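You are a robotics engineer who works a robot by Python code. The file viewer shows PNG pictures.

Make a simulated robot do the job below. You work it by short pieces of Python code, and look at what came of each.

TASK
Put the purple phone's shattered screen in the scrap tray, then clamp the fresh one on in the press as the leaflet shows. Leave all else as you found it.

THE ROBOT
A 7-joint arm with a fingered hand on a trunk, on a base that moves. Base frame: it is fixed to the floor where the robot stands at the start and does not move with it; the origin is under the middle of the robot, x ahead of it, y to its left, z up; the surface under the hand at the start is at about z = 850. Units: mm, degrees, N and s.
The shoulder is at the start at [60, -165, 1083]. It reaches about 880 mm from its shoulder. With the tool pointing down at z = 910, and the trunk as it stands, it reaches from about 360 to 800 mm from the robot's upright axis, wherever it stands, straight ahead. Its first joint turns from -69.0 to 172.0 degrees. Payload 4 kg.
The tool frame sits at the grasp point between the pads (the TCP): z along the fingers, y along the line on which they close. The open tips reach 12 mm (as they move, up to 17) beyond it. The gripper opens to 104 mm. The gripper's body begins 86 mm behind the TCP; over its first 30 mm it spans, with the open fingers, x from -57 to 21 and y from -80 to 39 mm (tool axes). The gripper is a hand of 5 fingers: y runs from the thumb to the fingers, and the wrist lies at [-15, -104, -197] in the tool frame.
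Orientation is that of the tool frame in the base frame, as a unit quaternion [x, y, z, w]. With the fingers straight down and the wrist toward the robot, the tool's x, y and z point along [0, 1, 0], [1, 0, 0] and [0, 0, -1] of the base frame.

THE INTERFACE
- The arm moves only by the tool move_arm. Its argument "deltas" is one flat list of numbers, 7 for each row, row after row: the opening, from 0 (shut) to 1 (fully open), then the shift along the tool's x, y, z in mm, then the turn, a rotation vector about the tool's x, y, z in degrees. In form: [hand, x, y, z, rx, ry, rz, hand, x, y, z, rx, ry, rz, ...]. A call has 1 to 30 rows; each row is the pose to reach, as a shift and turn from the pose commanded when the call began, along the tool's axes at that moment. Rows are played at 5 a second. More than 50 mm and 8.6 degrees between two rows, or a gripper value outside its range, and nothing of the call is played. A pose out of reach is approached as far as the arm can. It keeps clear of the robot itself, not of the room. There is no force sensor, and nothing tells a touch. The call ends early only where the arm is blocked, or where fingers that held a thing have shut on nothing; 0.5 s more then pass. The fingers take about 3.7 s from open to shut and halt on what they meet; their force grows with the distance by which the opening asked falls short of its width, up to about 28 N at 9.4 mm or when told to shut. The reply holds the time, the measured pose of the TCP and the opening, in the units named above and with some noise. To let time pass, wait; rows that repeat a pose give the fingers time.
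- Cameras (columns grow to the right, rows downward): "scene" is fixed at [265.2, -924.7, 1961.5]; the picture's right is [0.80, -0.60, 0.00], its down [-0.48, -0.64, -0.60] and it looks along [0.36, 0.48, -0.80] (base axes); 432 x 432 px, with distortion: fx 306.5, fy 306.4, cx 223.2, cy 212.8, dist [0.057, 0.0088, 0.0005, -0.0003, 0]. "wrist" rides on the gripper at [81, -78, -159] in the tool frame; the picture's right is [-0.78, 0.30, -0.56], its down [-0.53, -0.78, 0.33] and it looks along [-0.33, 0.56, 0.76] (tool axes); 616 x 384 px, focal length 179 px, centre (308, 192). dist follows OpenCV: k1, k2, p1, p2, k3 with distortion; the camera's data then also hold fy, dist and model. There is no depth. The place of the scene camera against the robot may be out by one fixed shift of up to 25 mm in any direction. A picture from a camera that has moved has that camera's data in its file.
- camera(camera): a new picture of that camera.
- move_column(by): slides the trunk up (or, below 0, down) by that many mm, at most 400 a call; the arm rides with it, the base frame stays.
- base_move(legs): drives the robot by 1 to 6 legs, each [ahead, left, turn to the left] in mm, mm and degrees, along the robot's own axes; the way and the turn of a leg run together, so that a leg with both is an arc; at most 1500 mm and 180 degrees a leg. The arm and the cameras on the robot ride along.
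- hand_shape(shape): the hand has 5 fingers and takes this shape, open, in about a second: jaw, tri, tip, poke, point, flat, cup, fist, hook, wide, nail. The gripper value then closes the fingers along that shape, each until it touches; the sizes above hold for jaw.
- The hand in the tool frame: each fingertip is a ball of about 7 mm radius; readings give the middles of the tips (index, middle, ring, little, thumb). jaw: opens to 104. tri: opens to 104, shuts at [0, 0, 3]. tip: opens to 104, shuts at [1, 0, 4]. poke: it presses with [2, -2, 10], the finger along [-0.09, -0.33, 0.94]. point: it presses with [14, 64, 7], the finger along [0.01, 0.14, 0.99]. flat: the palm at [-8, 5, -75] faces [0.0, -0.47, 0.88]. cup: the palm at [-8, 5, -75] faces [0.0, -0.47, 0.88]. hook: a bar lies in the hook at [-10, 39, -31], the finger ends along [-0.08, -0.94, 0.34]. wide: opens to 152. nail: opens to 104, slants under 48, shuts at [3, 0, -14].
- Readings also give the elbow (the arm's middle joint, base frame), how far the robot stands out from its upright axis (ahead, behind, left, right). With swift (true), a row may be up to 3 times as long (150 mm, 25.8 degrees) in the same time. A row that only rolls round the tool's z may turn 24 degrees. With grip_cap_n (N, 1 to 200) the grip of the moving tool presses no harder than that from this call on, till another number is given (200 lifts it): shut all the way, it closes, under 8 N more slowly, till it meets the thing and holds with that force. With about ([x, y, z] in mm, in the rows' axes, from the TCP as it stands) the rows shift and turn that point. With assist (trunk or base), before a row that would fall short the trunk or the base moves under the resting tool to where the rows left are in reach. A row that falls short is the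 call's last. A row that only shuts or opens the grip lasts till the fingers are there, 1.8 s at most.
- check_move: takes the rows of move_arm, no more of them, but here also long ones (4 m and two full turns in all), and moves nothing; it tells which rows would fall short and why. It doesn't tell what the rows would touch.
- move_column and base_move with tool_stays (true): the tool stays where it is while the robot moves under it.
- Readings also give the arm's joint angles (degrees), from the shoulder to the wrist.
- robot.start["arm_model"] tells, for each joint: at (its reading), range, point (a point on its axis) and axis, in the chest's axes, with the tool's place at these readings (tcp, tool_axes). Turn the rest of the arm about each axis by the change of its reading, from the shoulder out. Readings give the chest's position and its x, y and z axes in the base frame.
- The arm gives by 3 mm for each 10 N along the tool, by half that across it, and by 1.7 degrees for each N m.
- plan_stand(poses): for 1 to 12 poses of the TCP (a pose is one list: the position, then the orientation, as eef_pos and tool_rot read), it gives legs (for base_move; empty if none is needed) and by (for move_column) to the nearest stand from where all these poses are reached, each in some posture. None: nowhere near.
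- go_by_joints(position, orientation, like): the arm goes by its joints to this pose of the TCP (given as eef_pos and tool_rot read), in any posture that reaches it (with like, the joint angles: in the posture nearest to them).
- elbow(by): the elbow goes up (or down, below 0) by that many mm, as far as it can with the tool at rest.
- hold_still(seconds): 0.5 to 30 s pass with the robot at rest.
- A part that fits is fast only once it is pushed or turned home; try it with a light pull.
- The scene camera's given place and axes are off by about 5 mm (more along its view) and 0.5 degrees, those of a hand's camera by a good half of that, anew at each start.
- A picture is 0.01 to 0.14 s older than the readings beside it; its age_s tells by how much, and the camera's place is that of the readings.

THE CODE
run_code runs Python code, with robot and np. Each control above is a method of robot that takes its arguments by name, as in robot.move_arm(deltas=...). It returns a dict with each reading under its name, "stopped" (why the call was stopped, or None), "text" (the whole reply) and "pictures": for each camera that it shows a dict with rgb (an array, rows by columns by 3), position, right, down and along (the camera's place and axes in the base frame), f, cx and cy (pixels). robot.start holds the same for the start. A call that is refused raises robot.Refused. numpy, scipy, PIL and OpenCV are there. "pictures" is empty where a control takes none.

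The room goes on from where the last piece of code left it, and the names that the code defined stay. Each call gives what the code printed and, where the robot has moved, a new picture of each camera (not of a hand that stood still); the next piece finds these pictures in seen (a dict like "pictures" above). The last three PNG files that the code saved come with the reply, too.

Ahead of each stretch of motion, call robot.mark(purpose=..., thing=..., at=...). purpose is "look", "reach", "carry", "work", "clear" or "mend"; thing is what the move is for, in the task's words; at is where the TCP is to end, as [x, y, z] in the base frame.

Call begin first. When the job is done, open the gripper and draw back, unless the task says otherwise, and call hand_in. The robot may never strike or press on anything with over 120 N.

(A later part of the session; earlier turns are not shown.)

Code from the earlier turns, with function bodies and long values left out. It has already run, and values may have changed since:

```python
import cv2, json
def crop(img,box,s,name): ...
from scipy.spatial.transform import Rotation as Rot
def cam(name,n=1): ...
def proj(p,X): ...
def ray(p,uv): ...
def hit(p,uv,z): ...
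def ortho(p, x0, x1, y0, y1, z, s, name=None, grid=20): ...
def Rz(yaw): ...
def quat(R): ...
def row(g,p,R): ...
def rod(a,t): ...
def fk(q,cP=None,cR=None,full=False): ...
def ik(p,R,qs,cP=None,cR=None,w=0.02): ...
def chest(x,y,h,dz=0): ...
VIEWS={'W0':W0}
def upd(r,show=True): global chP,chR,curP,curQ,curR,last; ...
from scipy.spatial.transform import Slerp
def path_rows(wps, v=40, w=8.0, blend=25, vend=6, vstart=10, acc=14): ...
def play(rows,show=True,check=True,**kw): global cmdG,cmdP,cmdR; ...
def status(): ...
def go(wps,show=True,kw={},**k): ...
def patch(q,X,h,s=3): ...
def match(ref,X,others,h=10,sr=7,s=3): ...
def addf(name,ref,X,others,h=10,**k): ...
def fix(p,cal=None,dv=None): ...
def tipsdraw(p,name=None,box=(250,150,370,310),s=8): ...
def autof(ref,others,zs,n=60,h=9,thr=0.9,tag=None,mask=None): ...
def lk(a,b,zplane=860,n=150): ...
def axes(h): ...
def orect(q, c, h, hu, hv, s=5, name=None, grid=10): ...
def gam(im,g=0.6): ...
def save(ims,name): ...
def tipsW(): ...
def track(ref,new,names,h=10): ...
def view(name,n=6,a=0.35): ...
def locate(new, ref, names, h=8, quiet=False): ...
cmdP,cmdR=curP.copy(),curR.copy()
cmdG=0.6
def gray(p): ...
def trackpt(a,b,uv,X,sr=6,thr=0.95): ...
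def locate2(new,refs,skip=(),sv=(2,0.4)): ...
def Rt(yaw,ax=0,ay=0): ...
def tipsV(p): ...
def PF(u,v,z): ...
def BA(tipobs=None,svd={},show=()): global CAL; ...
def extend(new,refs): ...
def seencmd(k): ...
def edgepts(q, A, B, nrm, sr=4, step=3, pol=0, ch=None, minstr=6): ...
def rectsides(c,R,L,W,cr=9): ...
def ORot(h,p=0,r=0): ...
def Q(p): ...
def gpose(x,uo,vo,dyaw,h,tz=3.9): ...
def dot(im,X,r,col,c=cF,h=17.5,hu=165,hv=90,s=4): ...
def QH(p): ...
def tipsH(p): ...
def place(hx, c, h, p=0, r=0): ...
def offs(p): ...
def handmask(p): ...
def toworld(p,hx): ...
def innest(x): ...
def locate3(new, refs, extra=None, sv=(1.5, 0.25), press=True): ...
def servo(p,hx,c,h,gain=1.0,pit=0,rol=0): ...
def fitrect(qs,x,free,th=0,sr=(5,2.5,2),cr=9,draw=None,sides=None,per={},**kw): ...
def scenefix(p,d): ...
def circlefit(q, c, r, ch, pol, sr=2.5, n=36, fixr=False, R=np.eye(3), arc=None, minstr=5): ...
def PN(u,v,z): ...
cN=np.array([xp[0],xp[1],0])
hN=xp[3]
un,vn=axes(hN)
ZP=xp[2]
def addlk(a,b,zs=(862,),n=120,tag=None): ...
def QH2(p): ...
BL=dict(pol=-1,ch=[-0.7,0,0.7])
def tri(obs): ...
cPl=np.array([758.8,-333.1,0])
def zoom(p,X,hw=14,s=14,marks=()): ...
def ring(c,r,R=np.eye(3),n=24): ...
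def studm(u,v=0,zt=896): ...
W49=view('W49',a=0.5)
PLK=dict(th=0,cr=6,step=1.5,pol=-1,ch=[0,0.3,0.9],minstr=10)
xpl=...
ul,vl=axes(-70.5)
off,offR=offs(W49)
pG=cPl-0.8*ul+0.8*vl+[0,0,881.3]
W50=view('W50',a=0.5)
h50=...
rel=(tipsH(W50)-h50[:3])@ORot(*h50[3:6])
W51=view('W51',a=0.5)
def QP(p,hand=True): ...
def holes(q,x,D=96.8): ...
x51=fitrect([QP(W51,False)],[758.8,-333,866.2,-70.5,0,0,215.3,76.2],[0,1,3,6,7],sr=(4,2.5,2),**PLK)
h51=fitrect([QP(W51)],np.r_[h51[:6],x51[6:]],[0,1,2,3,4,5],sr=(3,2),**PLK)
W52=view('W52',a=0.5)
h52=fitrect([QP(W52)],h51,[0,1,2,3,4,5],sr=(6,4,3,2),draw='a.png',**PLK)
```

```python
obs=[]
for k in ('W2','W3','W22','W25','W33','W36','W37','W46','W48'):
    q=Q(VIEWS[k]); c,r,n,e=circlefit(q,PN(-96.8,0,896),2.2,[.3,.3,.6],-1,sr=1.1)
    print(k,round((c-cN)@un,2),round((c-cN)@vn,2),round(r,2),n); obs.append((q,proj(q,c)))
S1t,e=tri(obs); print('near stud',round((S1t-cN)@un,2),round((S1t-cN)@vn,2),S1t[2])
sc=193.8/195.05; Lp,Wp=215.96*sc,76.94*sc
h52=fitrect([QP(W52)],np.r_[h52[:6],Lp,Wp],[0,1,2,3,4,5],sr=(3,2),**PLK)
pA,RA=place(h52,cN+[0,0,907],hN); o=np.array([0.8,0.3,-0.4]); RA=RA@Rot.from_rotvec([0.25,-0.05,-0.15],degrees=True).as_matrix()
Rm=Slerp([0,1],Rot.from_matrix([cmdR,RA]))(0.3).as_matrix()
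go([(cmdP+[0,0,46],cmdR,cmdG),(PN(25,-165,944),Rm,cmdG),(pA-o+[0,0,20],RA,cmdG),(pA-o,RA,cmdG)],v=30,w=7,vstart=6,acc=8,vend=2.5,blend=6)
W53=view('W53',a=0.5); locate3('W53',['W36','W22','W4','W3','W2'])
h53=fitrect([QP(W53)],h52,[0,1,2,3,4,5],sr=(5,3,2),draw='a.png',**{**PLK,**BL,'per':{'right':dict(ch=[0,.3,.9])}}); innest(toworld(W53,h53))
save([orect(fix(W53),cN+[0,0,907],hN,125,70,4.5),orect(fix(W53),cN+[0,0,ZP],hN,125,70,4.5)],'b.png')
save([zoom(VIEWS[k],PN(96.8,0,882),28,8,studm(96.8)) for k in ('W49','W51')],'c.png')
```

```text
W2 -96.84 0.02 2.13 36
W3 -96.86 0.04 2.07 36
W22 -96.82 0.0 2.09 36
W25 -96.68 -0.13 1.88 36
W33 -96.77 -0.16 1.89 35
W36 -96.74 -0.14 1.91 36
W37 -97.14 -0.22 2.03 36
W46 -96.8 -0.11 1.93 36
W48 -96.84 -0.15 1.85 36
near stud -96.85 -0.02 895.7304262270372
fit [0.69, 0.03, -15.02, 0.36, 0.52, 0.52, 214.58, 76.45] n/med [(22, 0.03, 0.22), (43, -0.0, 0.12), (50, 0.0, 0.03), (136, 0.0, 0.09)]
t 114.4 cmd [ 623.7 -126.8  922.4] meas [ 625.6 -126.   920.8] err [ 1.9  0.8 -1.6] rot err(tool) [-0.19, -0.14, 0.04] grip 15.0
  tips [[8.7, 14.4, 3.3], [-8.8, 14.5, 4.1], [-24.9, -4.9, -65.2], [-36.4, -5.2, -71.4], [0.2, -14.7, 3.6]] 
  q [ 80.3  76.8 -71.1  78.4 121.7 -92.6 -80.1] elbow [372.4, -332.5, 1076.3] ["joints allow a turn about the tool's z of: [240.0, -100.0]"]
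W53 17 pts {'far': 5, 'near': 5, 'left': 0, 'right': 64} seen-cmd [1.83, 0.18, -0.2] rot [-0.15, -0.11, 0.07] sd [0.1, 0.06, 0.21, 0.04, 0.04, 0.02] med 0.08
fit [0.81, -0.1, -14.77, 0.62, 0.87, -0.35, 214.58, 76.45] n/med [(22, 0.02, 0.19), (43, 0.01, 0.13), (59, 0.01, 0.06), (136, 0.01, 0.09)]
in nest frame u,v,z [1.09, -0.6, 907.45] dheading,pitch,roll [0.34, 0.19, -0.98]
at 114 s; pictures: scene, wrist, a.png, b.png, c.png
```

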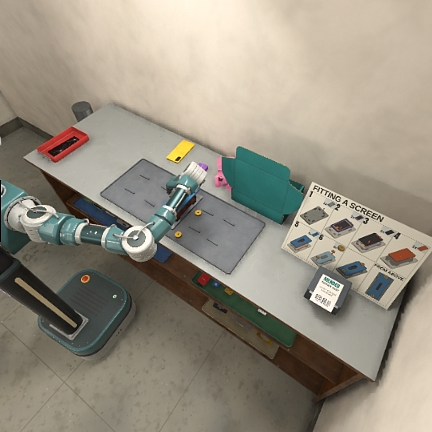

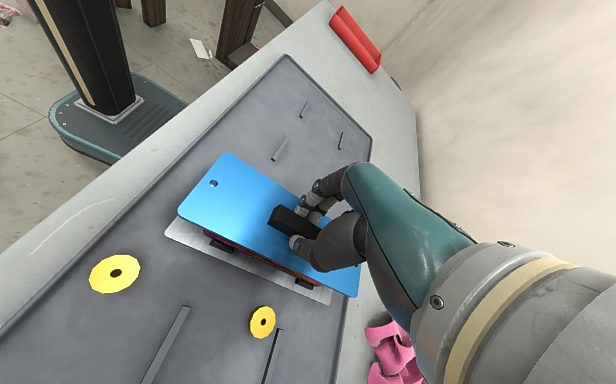

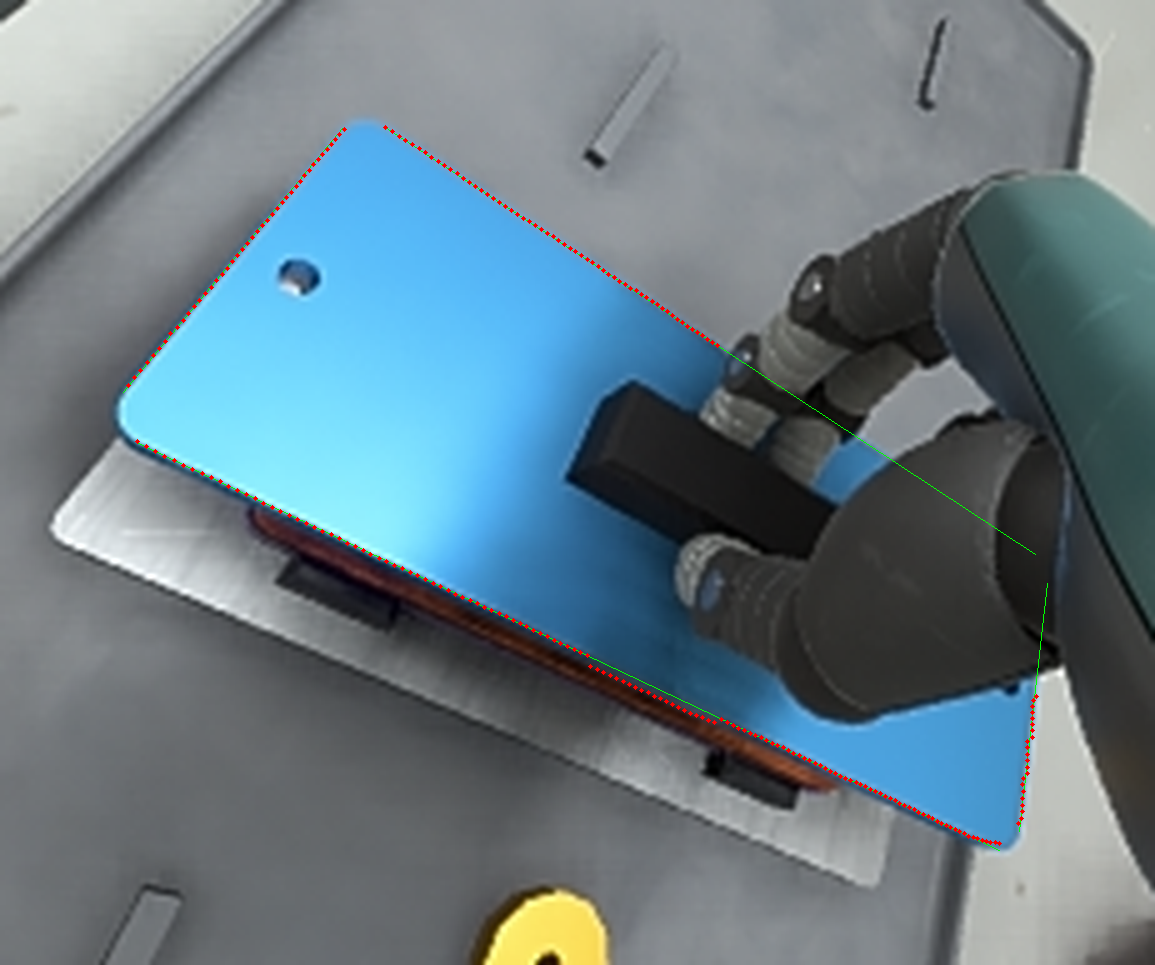

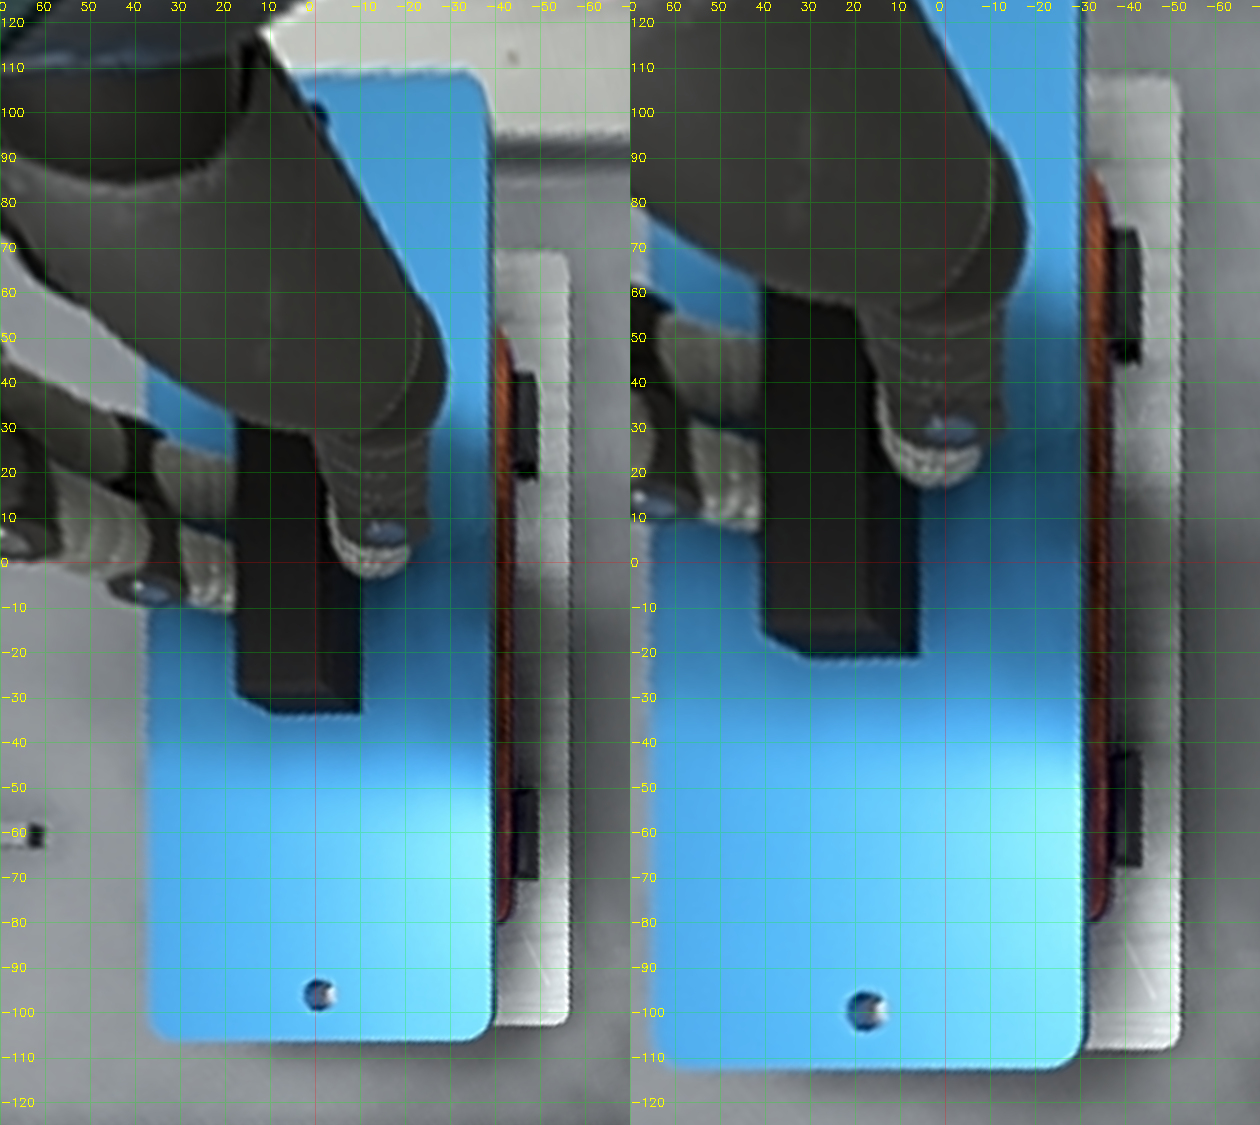

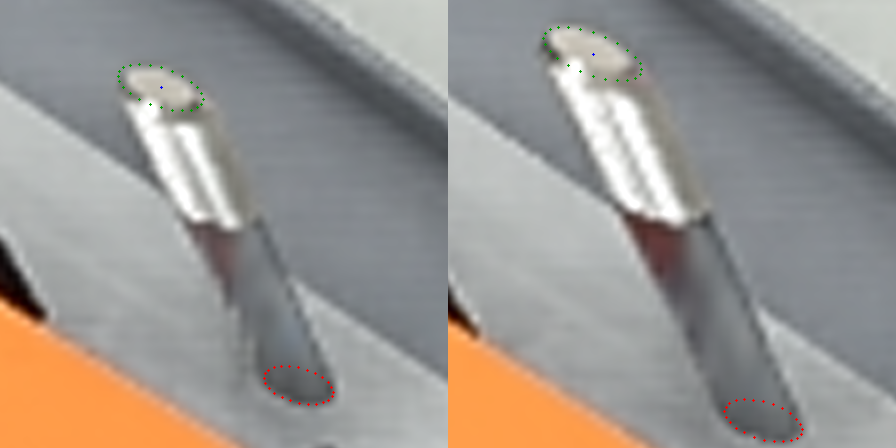

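```python
PLK2={**PLK,'per':{'far':dict(ch=[-.7,0,.7],minstr=4),'left':dict(ch=[-.5,0,.85],minstr=4)}}
def platefit(p,h0,draw=None):
    h=fitrect([QP(p)],h0,[0,1,2,3,4,5],sr=(3,2,1.5),draw=draw,**PLK2); x=toworld(p,h); innest(x); R=ORot(*x[3:6])
    for sg in (-1,1):
        X=x[:3]+sg*96.9*R[:,0]-6*R[:,2]; print('   hole bottom vs stud',np.round([(X-cN)@un-sg*96.85,(X-cN)@vn,X[2]],2).tolist())
    return h,x
h53,xw=platefit(W53,h53)
R=Rot.from_euler('z',-(xw[3]-hN)*0.8,degrees=True).as_matrix()@Rot.from_rotvec(un*0.4,degrees=True).as_matrix()@cmdR
p0=cmdP-((xw[:3]-cN)@un)*0.9*un-((xw[:3]-cN)@vn)*0.6*vn
play([(p0+[0,0,z],R,cmdG) for z in (-1.5,-3,-4)])
W54=view('W54',a=0.5); locate3('W54',['W36','W22','W4','W3','W2'])
h54,xw=platefit(W54,h53)
def holezoom(p,x,name):
    R=ORot(*x[3:6]); save([zoom(p,PN(sg*96.85,0,x[2]),9,30,[(ring(x[:3]+sg*96.9*R[:,0],3.3,R),(255,255,0)),(ring(x[:3]+sg*96.9*R[:,0]-6*R[:,2],3.3,R),(255,0,255)),(ring(PN(sg*96.85,0,895.8),2.0),(255,0,0))]) for sg in (-1,1)],name)
holezoom(W54,xw,'a.png'); orect(fix(W54),cN+[0,0,xw[2]],hN,125,70,4.5,'b.png');
```

```text
fit [0.5, 0.29, -15.48, 0.46, 0.0, 1.47, 214.58, 76.45] n/med [(22, 0.01, 0.17), (43, -0.0, 0.01), (59, 0.0, 0.08), (136, 0.0, 0.1)]
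in nest frame u,v,z [0.79, -0.22, 906.73] dheading,pitch,roll [0.18, -0.68, 0.84]
   hole bottom vs stud [0.82, -0.45, 899.58]
   hole bottom vs stud [0.91, 0.18, 901.89]
t 115.2 cmd [ 623.  -126.9  918.4] meas [ 624.6 -127.   918.6] err [ 1.6 -0.1  0.2] rot err(tool) [0.21, -0.14, -0.0] grip 15.1
  tips [[8.7, 14.4, 3.3], [-8.2, 15.0, 3.1], [-25.4, -4.0, -64.2], [-36.4, -5.2, -71.4], [0.2, -14.7, 3.6]] 
  q [ 79.7  77.1 -71.2  78.9 121.8 -92.  -80.3] elbow [368.5, -334.0, 1075.4] ["joints allow a turn about the tool's z of: [240.0, -100.0]"]
W54 16 pts {'far': 5, 'near': 4, 'left': 0, 'right': 65} seen-cmd [1.05, -0.27, 0.21] rot [0.28, -0.13, -0.05] sd [0.11, 0.06, 0.23, 0.04, 0.04, 0.02] med 0.13
fit [0.46, 0.12, -15.07, 1.12, 0.52, 1.16, 214.58, 76.45] n/med [(21, 0.02, 0.2), (43, -0.01, 0.01), (59, -0.01, 0.07), (136, -0.0, 0.09)]
in nest frame u,v,z [-0.85, -0.44, 903.56] dheading,pitch,roll [0.81, -0.17, 0.5]
   hole bottom vs stud [-0.87, -1.75, 897.28]
   hole bottom vs stud [-0.79, 0.99, 897.84]
at 115 s; pictures: scene, wrist, a.png, b.png
```

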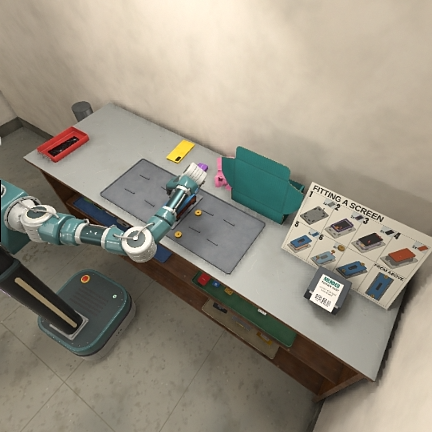

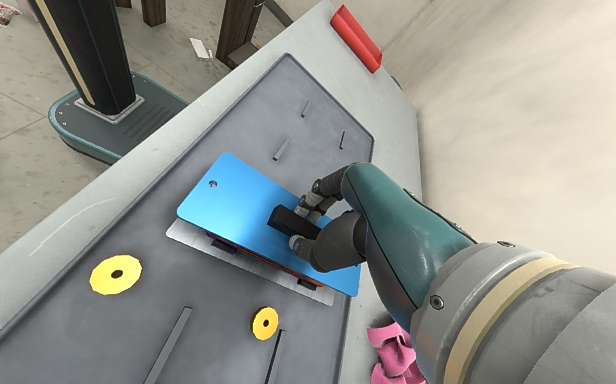

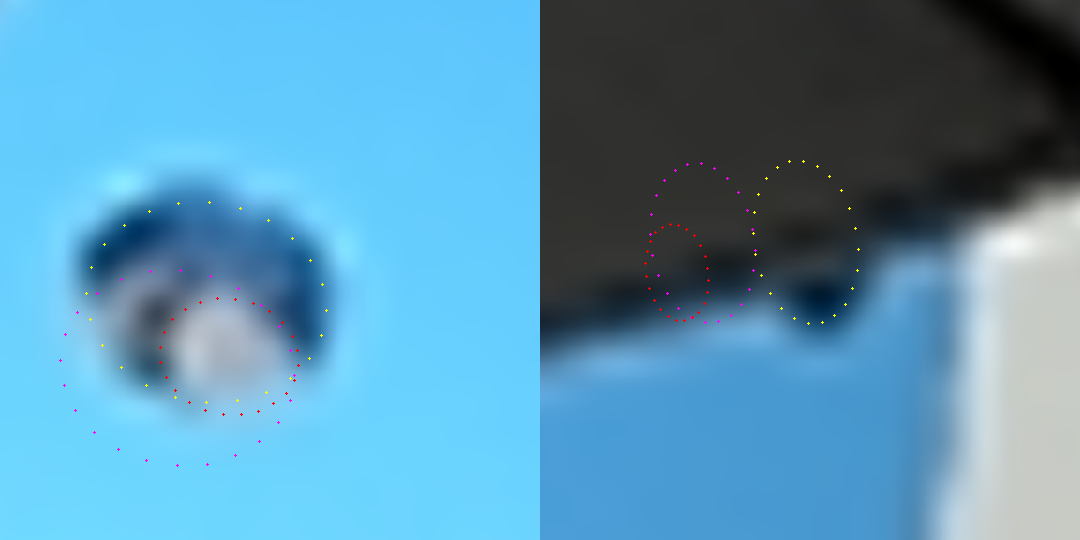

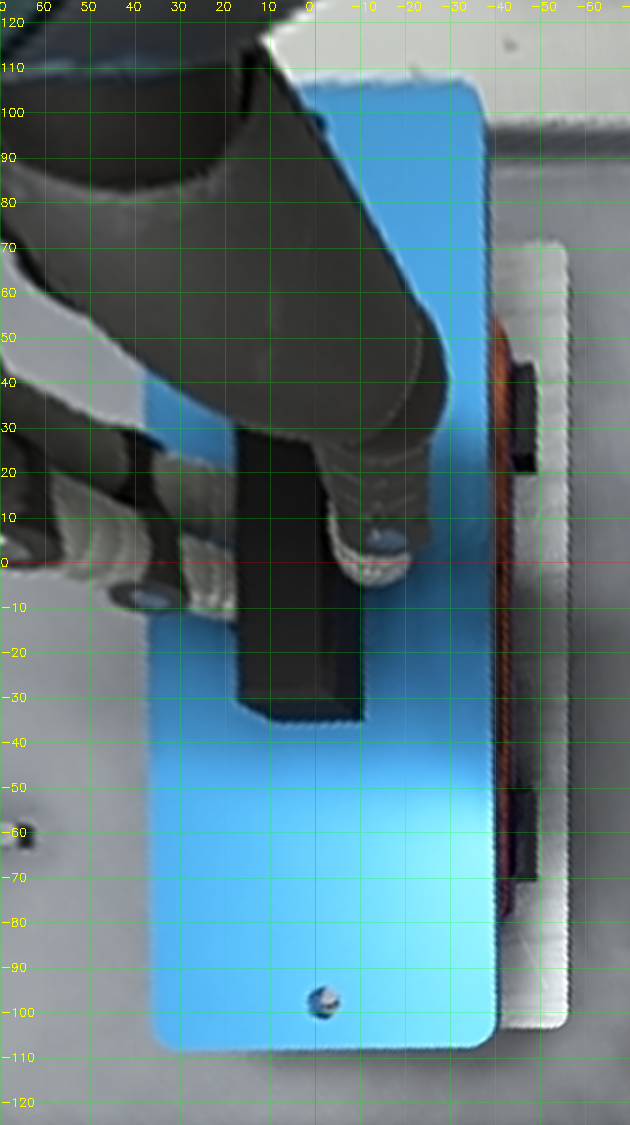

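```python
R=Rot.from_euler('z',-0.7,degrees=True).as_matrix()@cmdR
play([(cmdP+0.55*un+0.3*vn+[0,0,-0.4],R,cmdG)])
W55=view('W55',a=0.5); locate3('W55',['W36','W22','W4','W3','W2'])
h55,xw=platefit(W55,h54); holezoom(W55,xw,'a.png')
```

```text
t 115.6 cmd [ 623.5 -126.4  918. ] meas [ 624.6 -126.5  918.5] err [ 1.1 -0.1  0.5] rot err(tool) [0.3, -0.02, -0.47] grip 15.1
  tips [[8.7, 14.4, 3.3], [-8.2, 15.0, 3.1], [-25.4, -4.0, -64.2], [-36.4, -5.2, -71.4], [0.2, -14.7, 3.6]] 
  q [ 79.7  77.2 -71.2  79.1 121.9 -91.7 -79.9] elbow [368.5, -334.0, 1075.4] ["joints allow a turn about the tool's z of: [240.0, -100.0]"]
W55 16 pts {'far': 5, 'near': 5, 'left': 0, 'right': 64} seen-cmd [0.64, -0.2, 0.38] rot [0.23, -0.05, -0.34] sd [0.1, 0.06, 0.2, 0.04, 0.04, 0.02] med 0.15
fit [0.5, 0.12, -15.05, 1.18, 0.23, 1.14, 214.58, 76.45] n/med [(21, 0.03, 0.17), (43, -0.0, 0.0), (59, 0.0, 0.03), (136, 0.0, 0.09)]
in nest frame u,v,z [-0.64, 0.08, 903.35] dheading,pitch,roll [0.46, -0.38, 0.52]
   hole bottom vs stud [-0.64, -0.64, 896.7]
   hole bottom vs stud [-0.55, 0.91, 897.99]
at 116 s; pictures: scene, wrist, a.png
```

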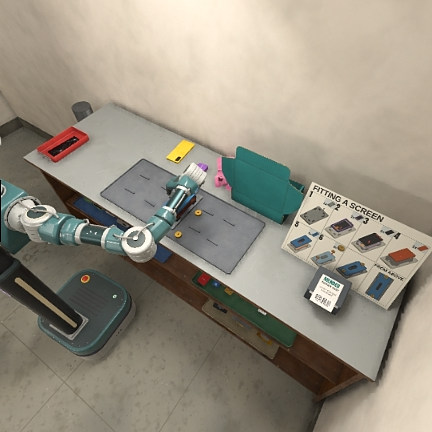

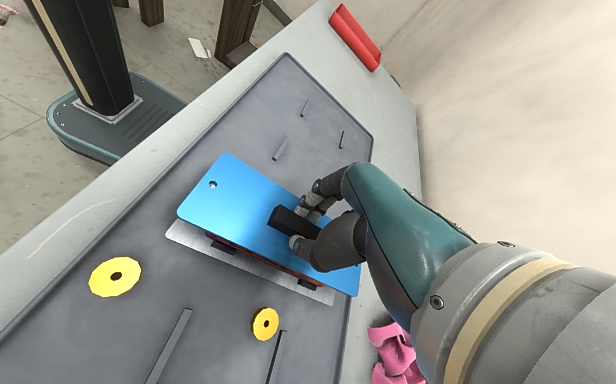

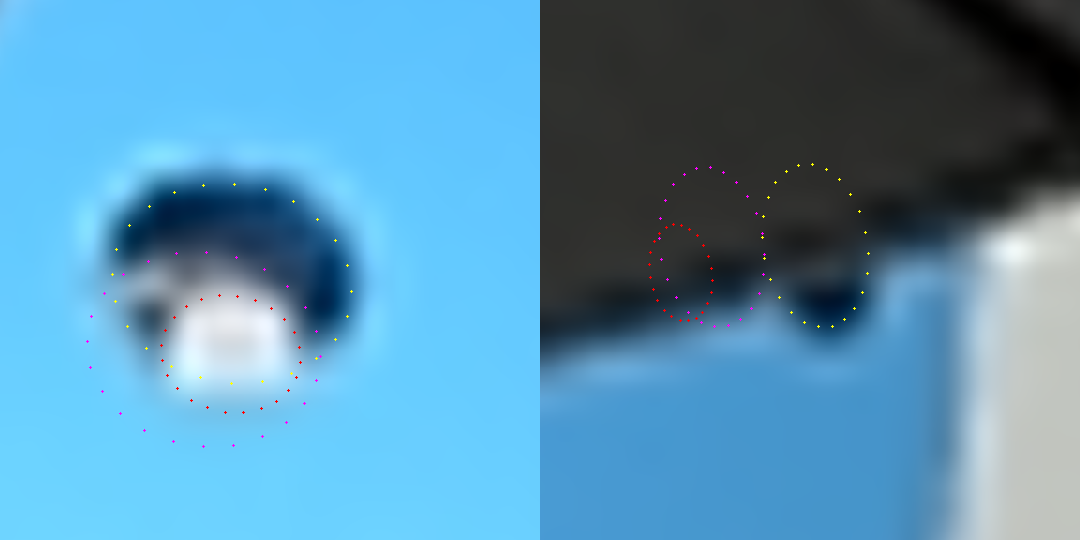

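```python
R=Rot.from_euler('z',-0.35,degrees=True).as_matrix()@cmdR; p0=cmdP+0.45*un-0.05*vn
play([(p0+[0,0,z],R,cmdG) for z in (-0.3,-1.5,-3,-4.5,-6)]); print(last['chest position'])
W56=view('W56',a=0.5); locate3('W56',['W36','W22','W4','W3','W2'])
h56,xw=platefit(W56,h55,'b.png'); holezoom(W56,xw,'a.png')
```

```text
t 117.0 cmd [ 623.9 -126.3  912. ] meas [ 625.2 -125.4  911.6] err [ 1.3  0.9 -0.4] rot err(tool) [0.07, -0.05, -0.24] grip 15.1
  tips [[8.7, 14.4, 3.3], [-8.2, 15.0, 3.1], [-25.4, -4.0, -64.2], [-36.4, -5.2, -71.4], [0.2, -14.7, 3.6]] 
  q [ 78.9  77.2 -71.4  79.1 121.9 -90.7 -79.9] elbow [369.0, -335.2, 1073.3] ["joints allow a turn about the tool's z of: [240.0, -100.0]"]
[33.2, 50.3, 1087.1]
W56 16 pts {'far': 4, 'near': 5, 'left': 0, 'right': 63} seen-cmd [1.14, 0.49, 0.11] rot [0.16, 0.05, -0.13] sd [0.1, 0.06, 0.24, 0.04, 0.04, 0.02] med 0.14
fit [0.61, 0.1, -15.09, 1.15, -0.1, 1.05, 214.58, 76.45] n/med [(22, 0.04, 0.19), (43, -0.0, 0.0), (59, 0.0, 0.01), (136, 0.0, 0.09)]
in nest frame u,v,z [0.59, 0.51, 897.04] dheading,pitch,roll [-0.13, -0.61, 0.5]
   hole bottom vs stud [0.61, 0.79, 890.02]
   hole bottom vs stud [0.7, 0.34, 892.07]
at 117 s; pictures: scene, wrist, b.png, a.png
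```

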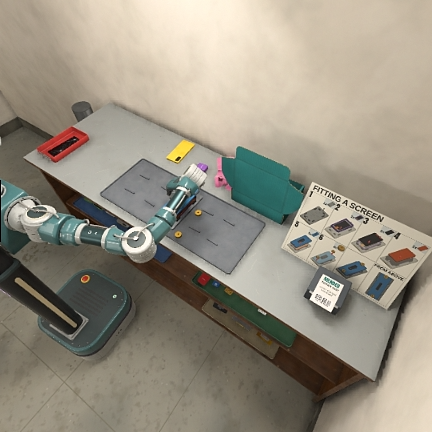

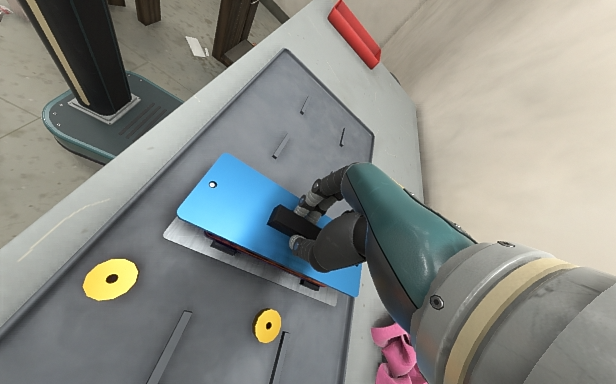

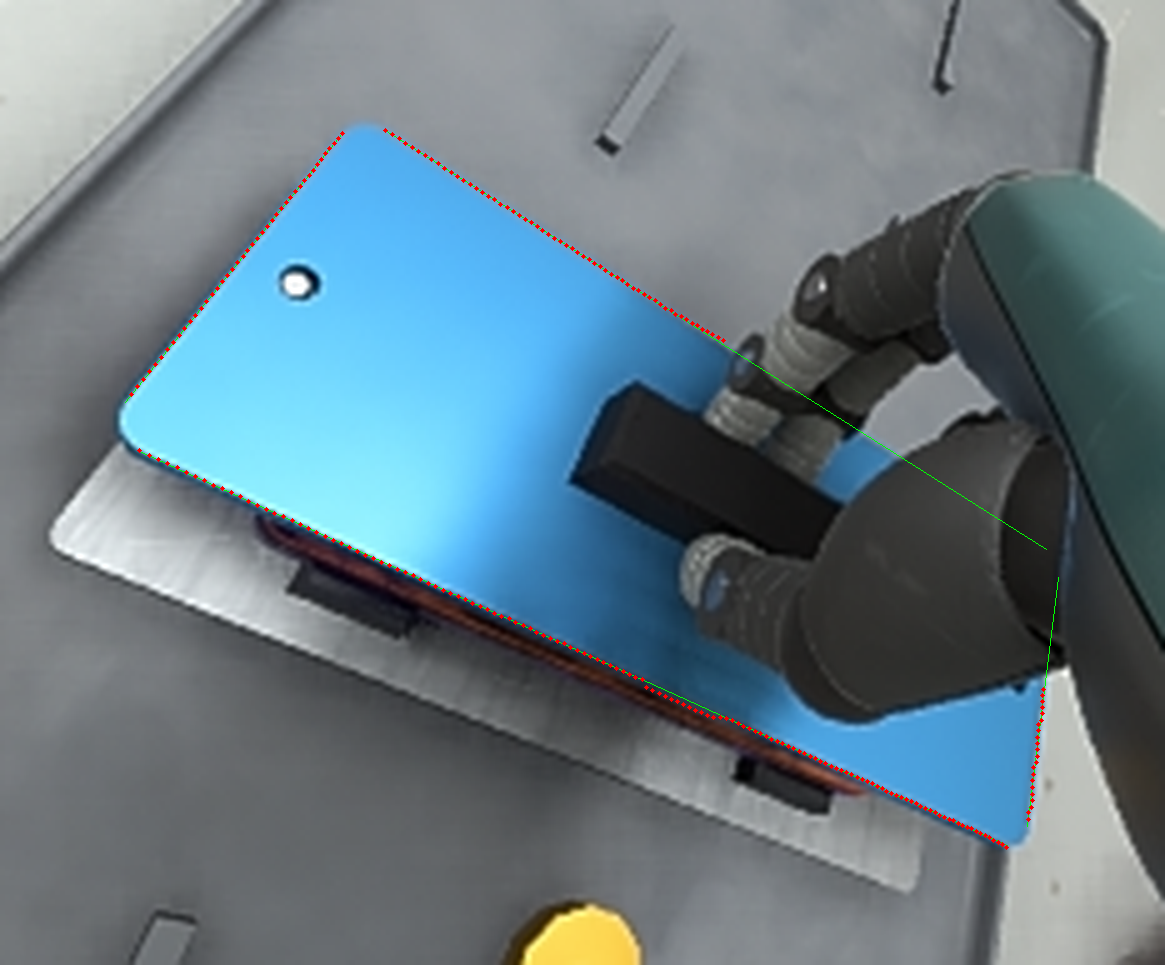

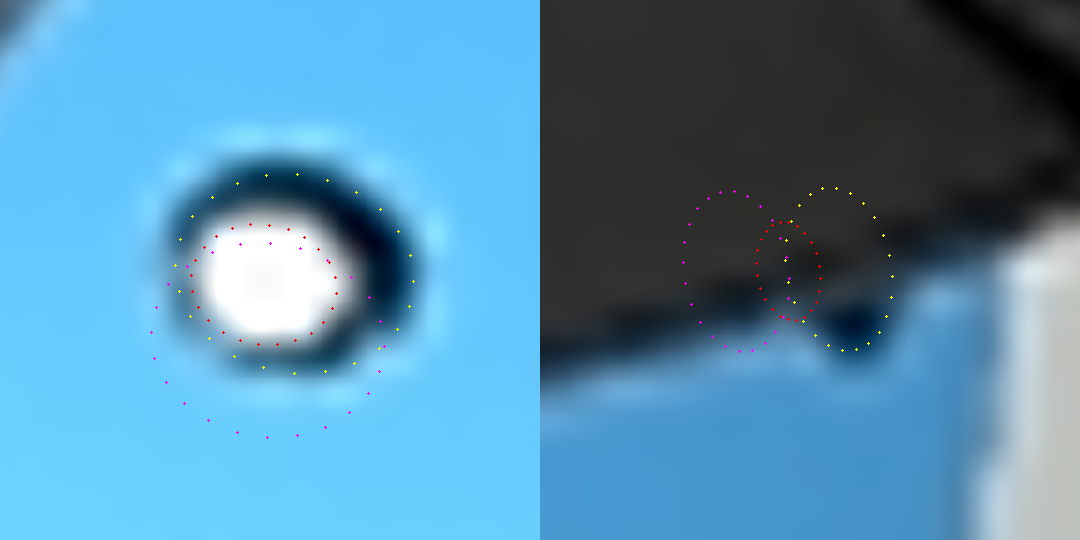

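```python
R=Rot.from_rotvec(vn*0.4,degrees=True).as_matrix()@cmdR; p0=cmdP-0.45*un-0.4*vn
play([(p0+[0,0,z],R,cmdG) for z in (-1.5,-4.5,-8,-11,-13.3,-14.5)]); print(last['chest position'])
W57=view('W57',a=0.5); locate3('W57',['W36','W22','W4','W3','W2'])
h57,xw=platefit(W57,h56,'b.png'); holezoom(W57,xw,'a.png')
```

```text
t 118.4 cmd [ 623.6 -126.8  897.5] meas [ 623.7 -126.1  901. ] err [0.1 0.7 3.5] rot err(tool) [0.06, -0.45, -0.24] grip 16.2
  tips [[8.7, 14.4, 3.3], [-8.2, 13.9, 3.0], [-25.4, -4.0, -64.2], [-36.4, -5.2, -71.4], [0.2, -14.7, 3.6]] 
  q [ 77.3  77.5 -71.6  79.1 122.1 -89.3 -81.2] elbow [364.5, -335.2, 1072.9] ["joints allow a turn about the tool's z of: [230.0, -100.0]"]
[32.0, 49.9, 1086.1]
W57 19 pts {'far': 4, 'near': 4, 'left': 0, 'right': 62} seen-cmd [0.8, 0.19, 3.18] rot [0.12, -0.52, -0.13] sd [0.1, 0.05, 0.19, 0.04, 0.04, 0.02] med 0.09
fit [1.66, -0.61, -12.92, 1.3, -0.36, -0.79, 214.58, 76.45] n/med [(22, -0.0, 0.09), (43, -0.01, 0.09), (58, 0.0, 0.07), (136, 0.0, 0.1)]
in nest frame u,v,z [0.77, -0.78, 887.8] dheading,pitch,roll [0.03, -1.04, -1.31]
   hole bottom vs stud [0.85, -0.96, 880.04]
   hole bottom vs stud [0.92, -0.87, 883.57]
at 118 s; pictures: scene, wrist, b.png, a.png
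```

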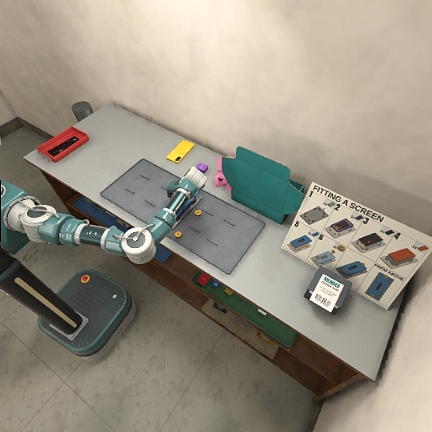

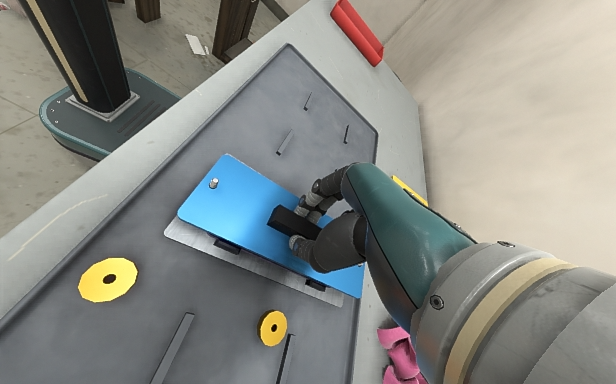

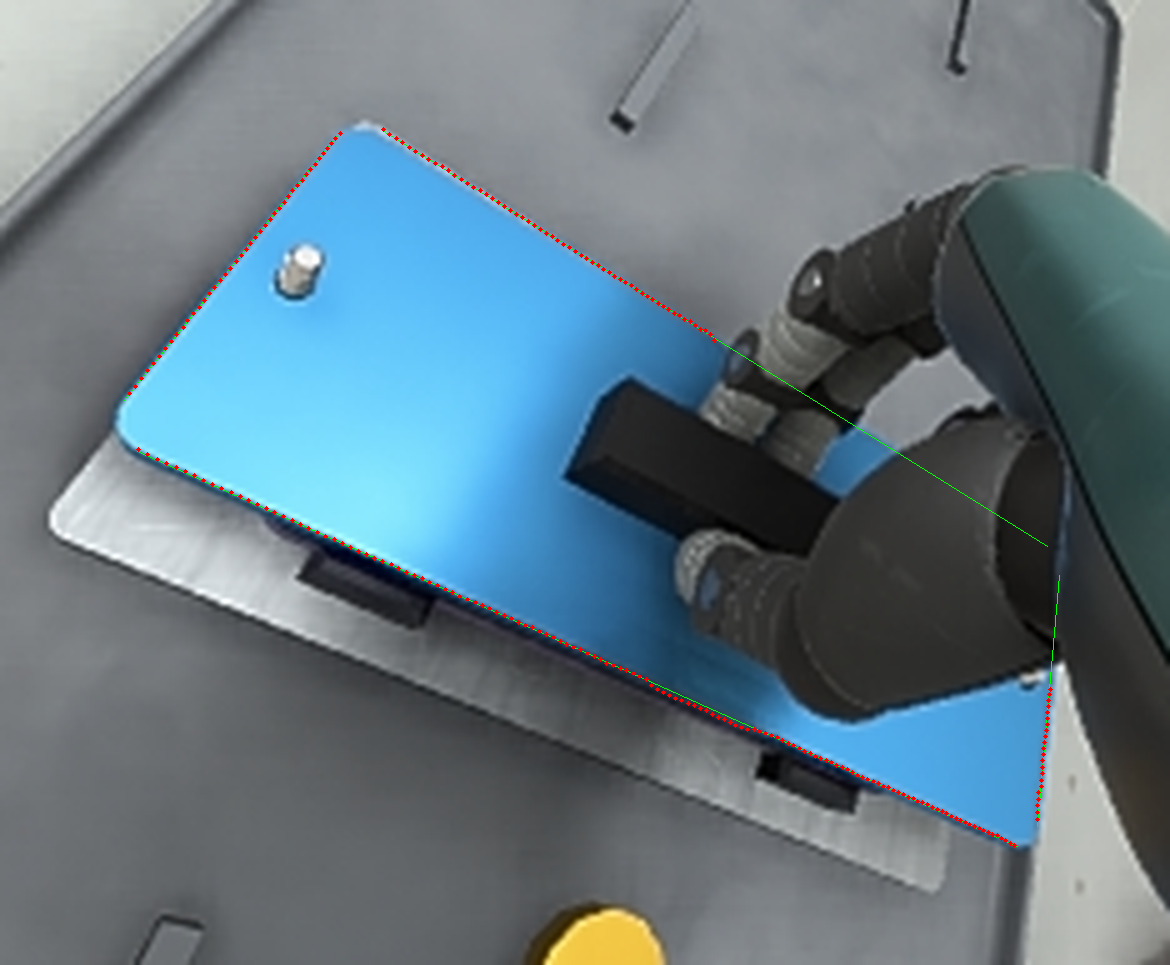

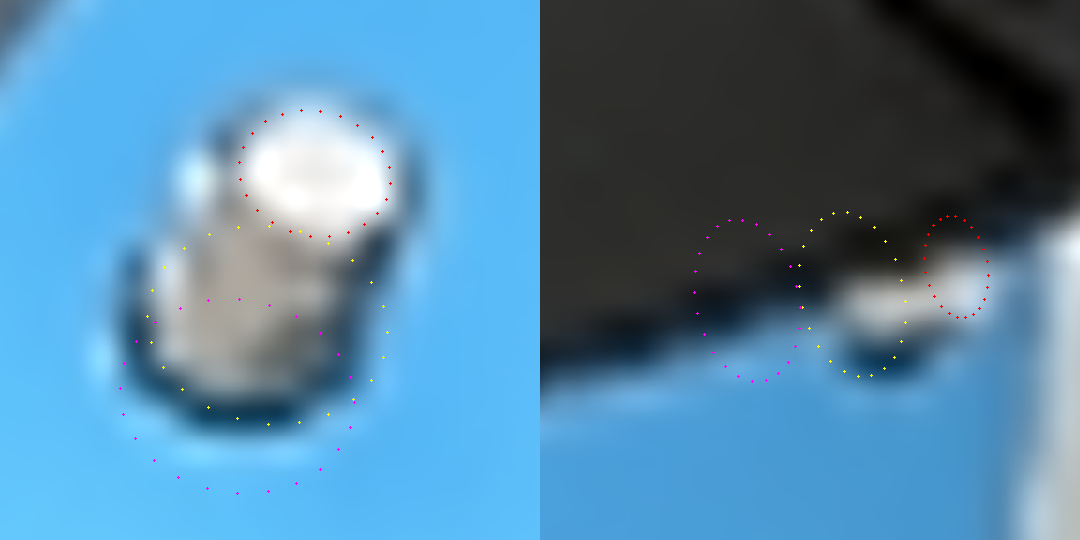

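```python
PLK2['per']['left']=dict(ch=[-.8,0,.6],minstr=4)
h57,xw=platefit(W57,h56)
robot.mark(purpose='clear',thing="blue press plate",at=(cmdP+[0,0,3]).tolist())
p0=cmdP+[0,0,2.8]
play([(p0,cmdR,cmdG),(p0,cmdR,0.33)]); print(last['chest position'])
W58=view('W58',a=0.5); locate3('W58',['W36','W22','W4','W3','W2'])
h58,xw=platefit(W58,h57); h58,xw=platefit(W58,h58,'b.png'); holezoom(W58,xw,'a.png')
```

```text
fit [0.79, -0.01, -14.89, 0.94, -2.23, 1.01, 214.58, 76.45] n/med [(22, -0.01, 0.1), (43, -0.0, 0.04), (59, 0.0, 0.08), (136, -0.0, 0.1)]
in nest frame u,v,z [-0.05, -0.18, 885.82] dheading,pitch,roll [-0.32, -2.92, 0.5]
   hole bottom vs stud [0.33, 0.41, 874.89]
   hole bottom vs stud [0.17, -0.67, 884.76]
t 120.1 cmd [ 623.6 -126.8  900.3] meas [ 625.3 -127.2  900.5] err [ 1.7 -0.4  0.2] rot err(tool) [0.04, -0.34, -0.12] grip 37.7
  tips [[9.1, 24.9, 3.2], [-9.1, 27.0, 3.5], [-24.8, -7.1, -58.0], [-36.6, -8.3, -63.2], [0.0, -26.4, 3.0]] 
  q [ 77.4  77.5 -71.6  79.  122.1 -89.5 -81.2] elbow [367.3, -332.8, 1072.7] ["joints allow a turn about the tool's z of: [230.0, -100.0]"]
[31.9, 49.5, 1086.0]
W58 19 pts {'far': 4, 'near': 4, 'left': 0, 'right': 59} seen-cmd [0.62, -0.85, 0.62] rot [0.1, -0.42, -0.08] sd [0.1, 0.05, 0.2, 0.04, 0.04, 0.02] med 0.36
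fit [1.37, 1.02, -14.62, 0.87, -2.38, 0.62, 214.58, 76.45] n/med [(21, -0.0, 0.18), (43, 0.0, 0.0), (59, -0.0, 0.07), (125, 0.01, 0.08)]
in nest frame u,v,z [0.01, -0.07, 886.32] dheading,pitch,roll [-0.43, -2.96, 0.13]
   hole bottom vs stud [0.4, 0.67, 875.32]
   hole bottom vs stud [0.24, -0.79, 885.33]
fit [1.36, 1.03, -14.64, 0.86, -2.4, 0.65, 214.58, 76.45] n/med [(21, 0.01, 0.17), (43, -0.0, 0.0), (59, -0.01, 0.07), (125, 0.01, 0.1)]
in nest frame u,v,z [0.0, -0.07, 886.3] dheading,pitch,roll [-0.44, -2.99, 0.15]
   hole bottom vs stud [0.4, 0.69, 875.26]
   hole bottom vs stud [0.23, -0.79, 885.36]
at 120 s; pictures: scene, wrist, b.png, a.png
```

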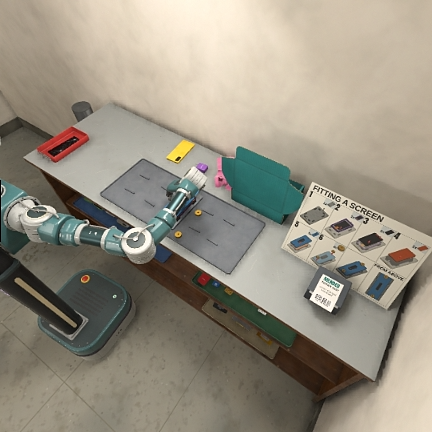

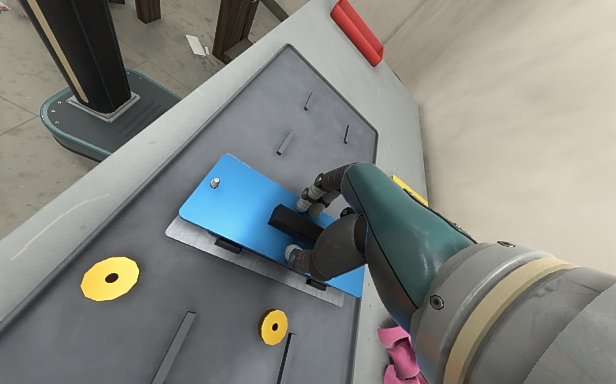

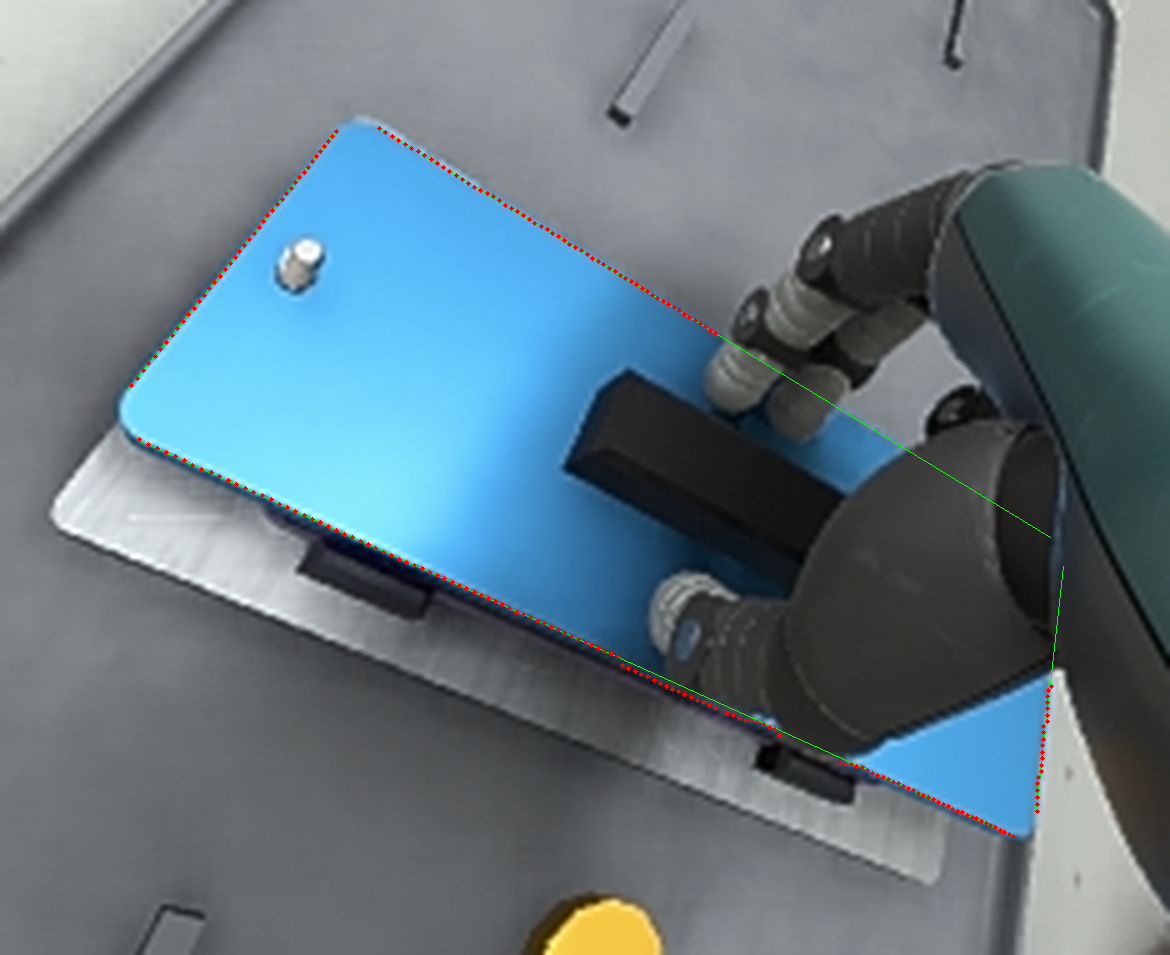

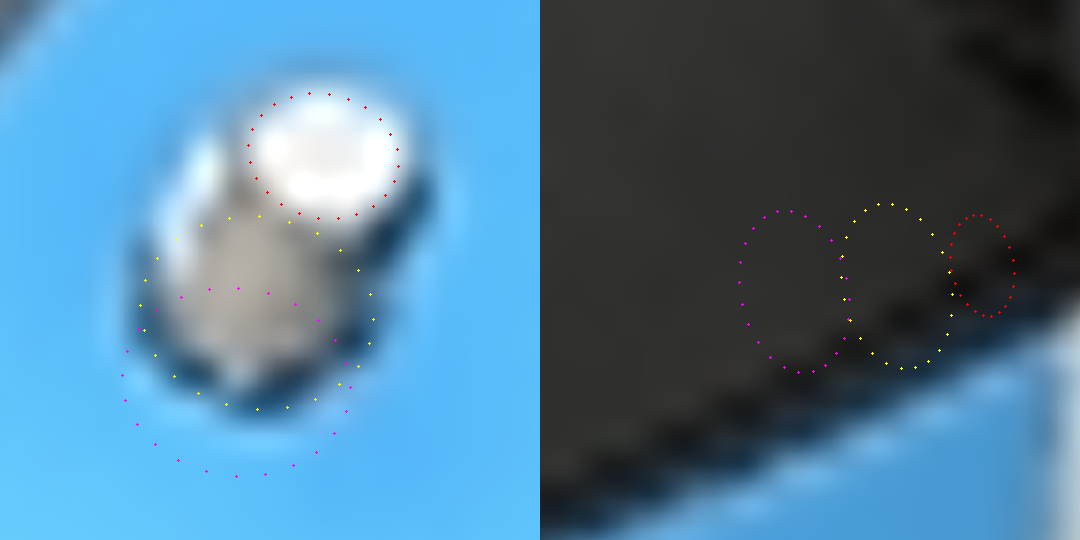

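```python
p0=cmdP+72*un; p0[2]=0
robot.mark(purpose='work',thing="blue press plate",at=(p0+[0,0,894]).tolist())
rows=path_rows([(cmdP+10*un+[0,0,3],cmdR,0.33),(p0+[0,0,906],cmdR,0.33)],v=22,vstart=6,acc=8,vend=8,blend=3)+[(p0+[0,0,z],cmdR,0.33) for z in (903.5,901.5,899.5)]
play(rows); print(last['chest position'])
W59=view('W59',a=0.5); locate3('W59',['W36','W22','W4','W3','W2'])
def platefitW(p,x0,free=(0,1,2,3,4,5),draw=None,sr=(6,4,2.5,1.5)):
    x=fitrect([Q(p)],x0,list(free),sr=sr,draw=draw,**PLK2); innest(x); return x
x0=xw.copy(); x0[2]=884.5; x0[4]=-2
x59=platefitW(W59,x0,draw='a.png')
S7=cam('scene',12); crop(S7['rgb'],(140,165,230,250),11,'b.png')
```

```text
t 122.1 cmd [ 691.8 -103.7  899.5] meas [ 692.4 -103.4  902.9] err [0.6 0.3 3.4] rot err(tool) [-0.28, -0.51, -0.24] grip 35.5
  tips [[9.5, 24.0, 4.1], [-8.6, 24.3, 3.7], [-24.8, -8.2, -56.1], [-36.2, -7.2, -60.4], [1.7, -26.1, 3.0]] 
  q [ 83.3  63.6 -74.6  58.2 119.3 -94.3 -86.4] elbow [427.0, -274.5, 1070.5] ["joints allow a turn about the tool's z of: [260.0, -80.0]"]
[30.7, 51.3, 1083.0]
W59 4 pts {'far': 0, 'near': 4, 'left': 0, 'right': 57} seen-cmd [0.53, 0.77, 2.54] rot [-0.31, -0.26, -0.24] sd [0.48, 0.17, 0.96, 0.1, 0.19, 0.03] med 0.1
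fit [624.43, -126.74, 884.71, 18.41, -2.65, 0.24, 214.58, 76.45] n/med [(5, -0.22, 0.22), (43, -0.0, 0.02), (105, 0.0, 0.07), (119, -0.0, 0.01)]
in nest frame u,v,z [-1.03, -0.12, 884.71] dheading,pitch,roll [-0.36, -2.65, 0.24]
at 122 s; pictures: scene, wrist, a.png, b.png
```

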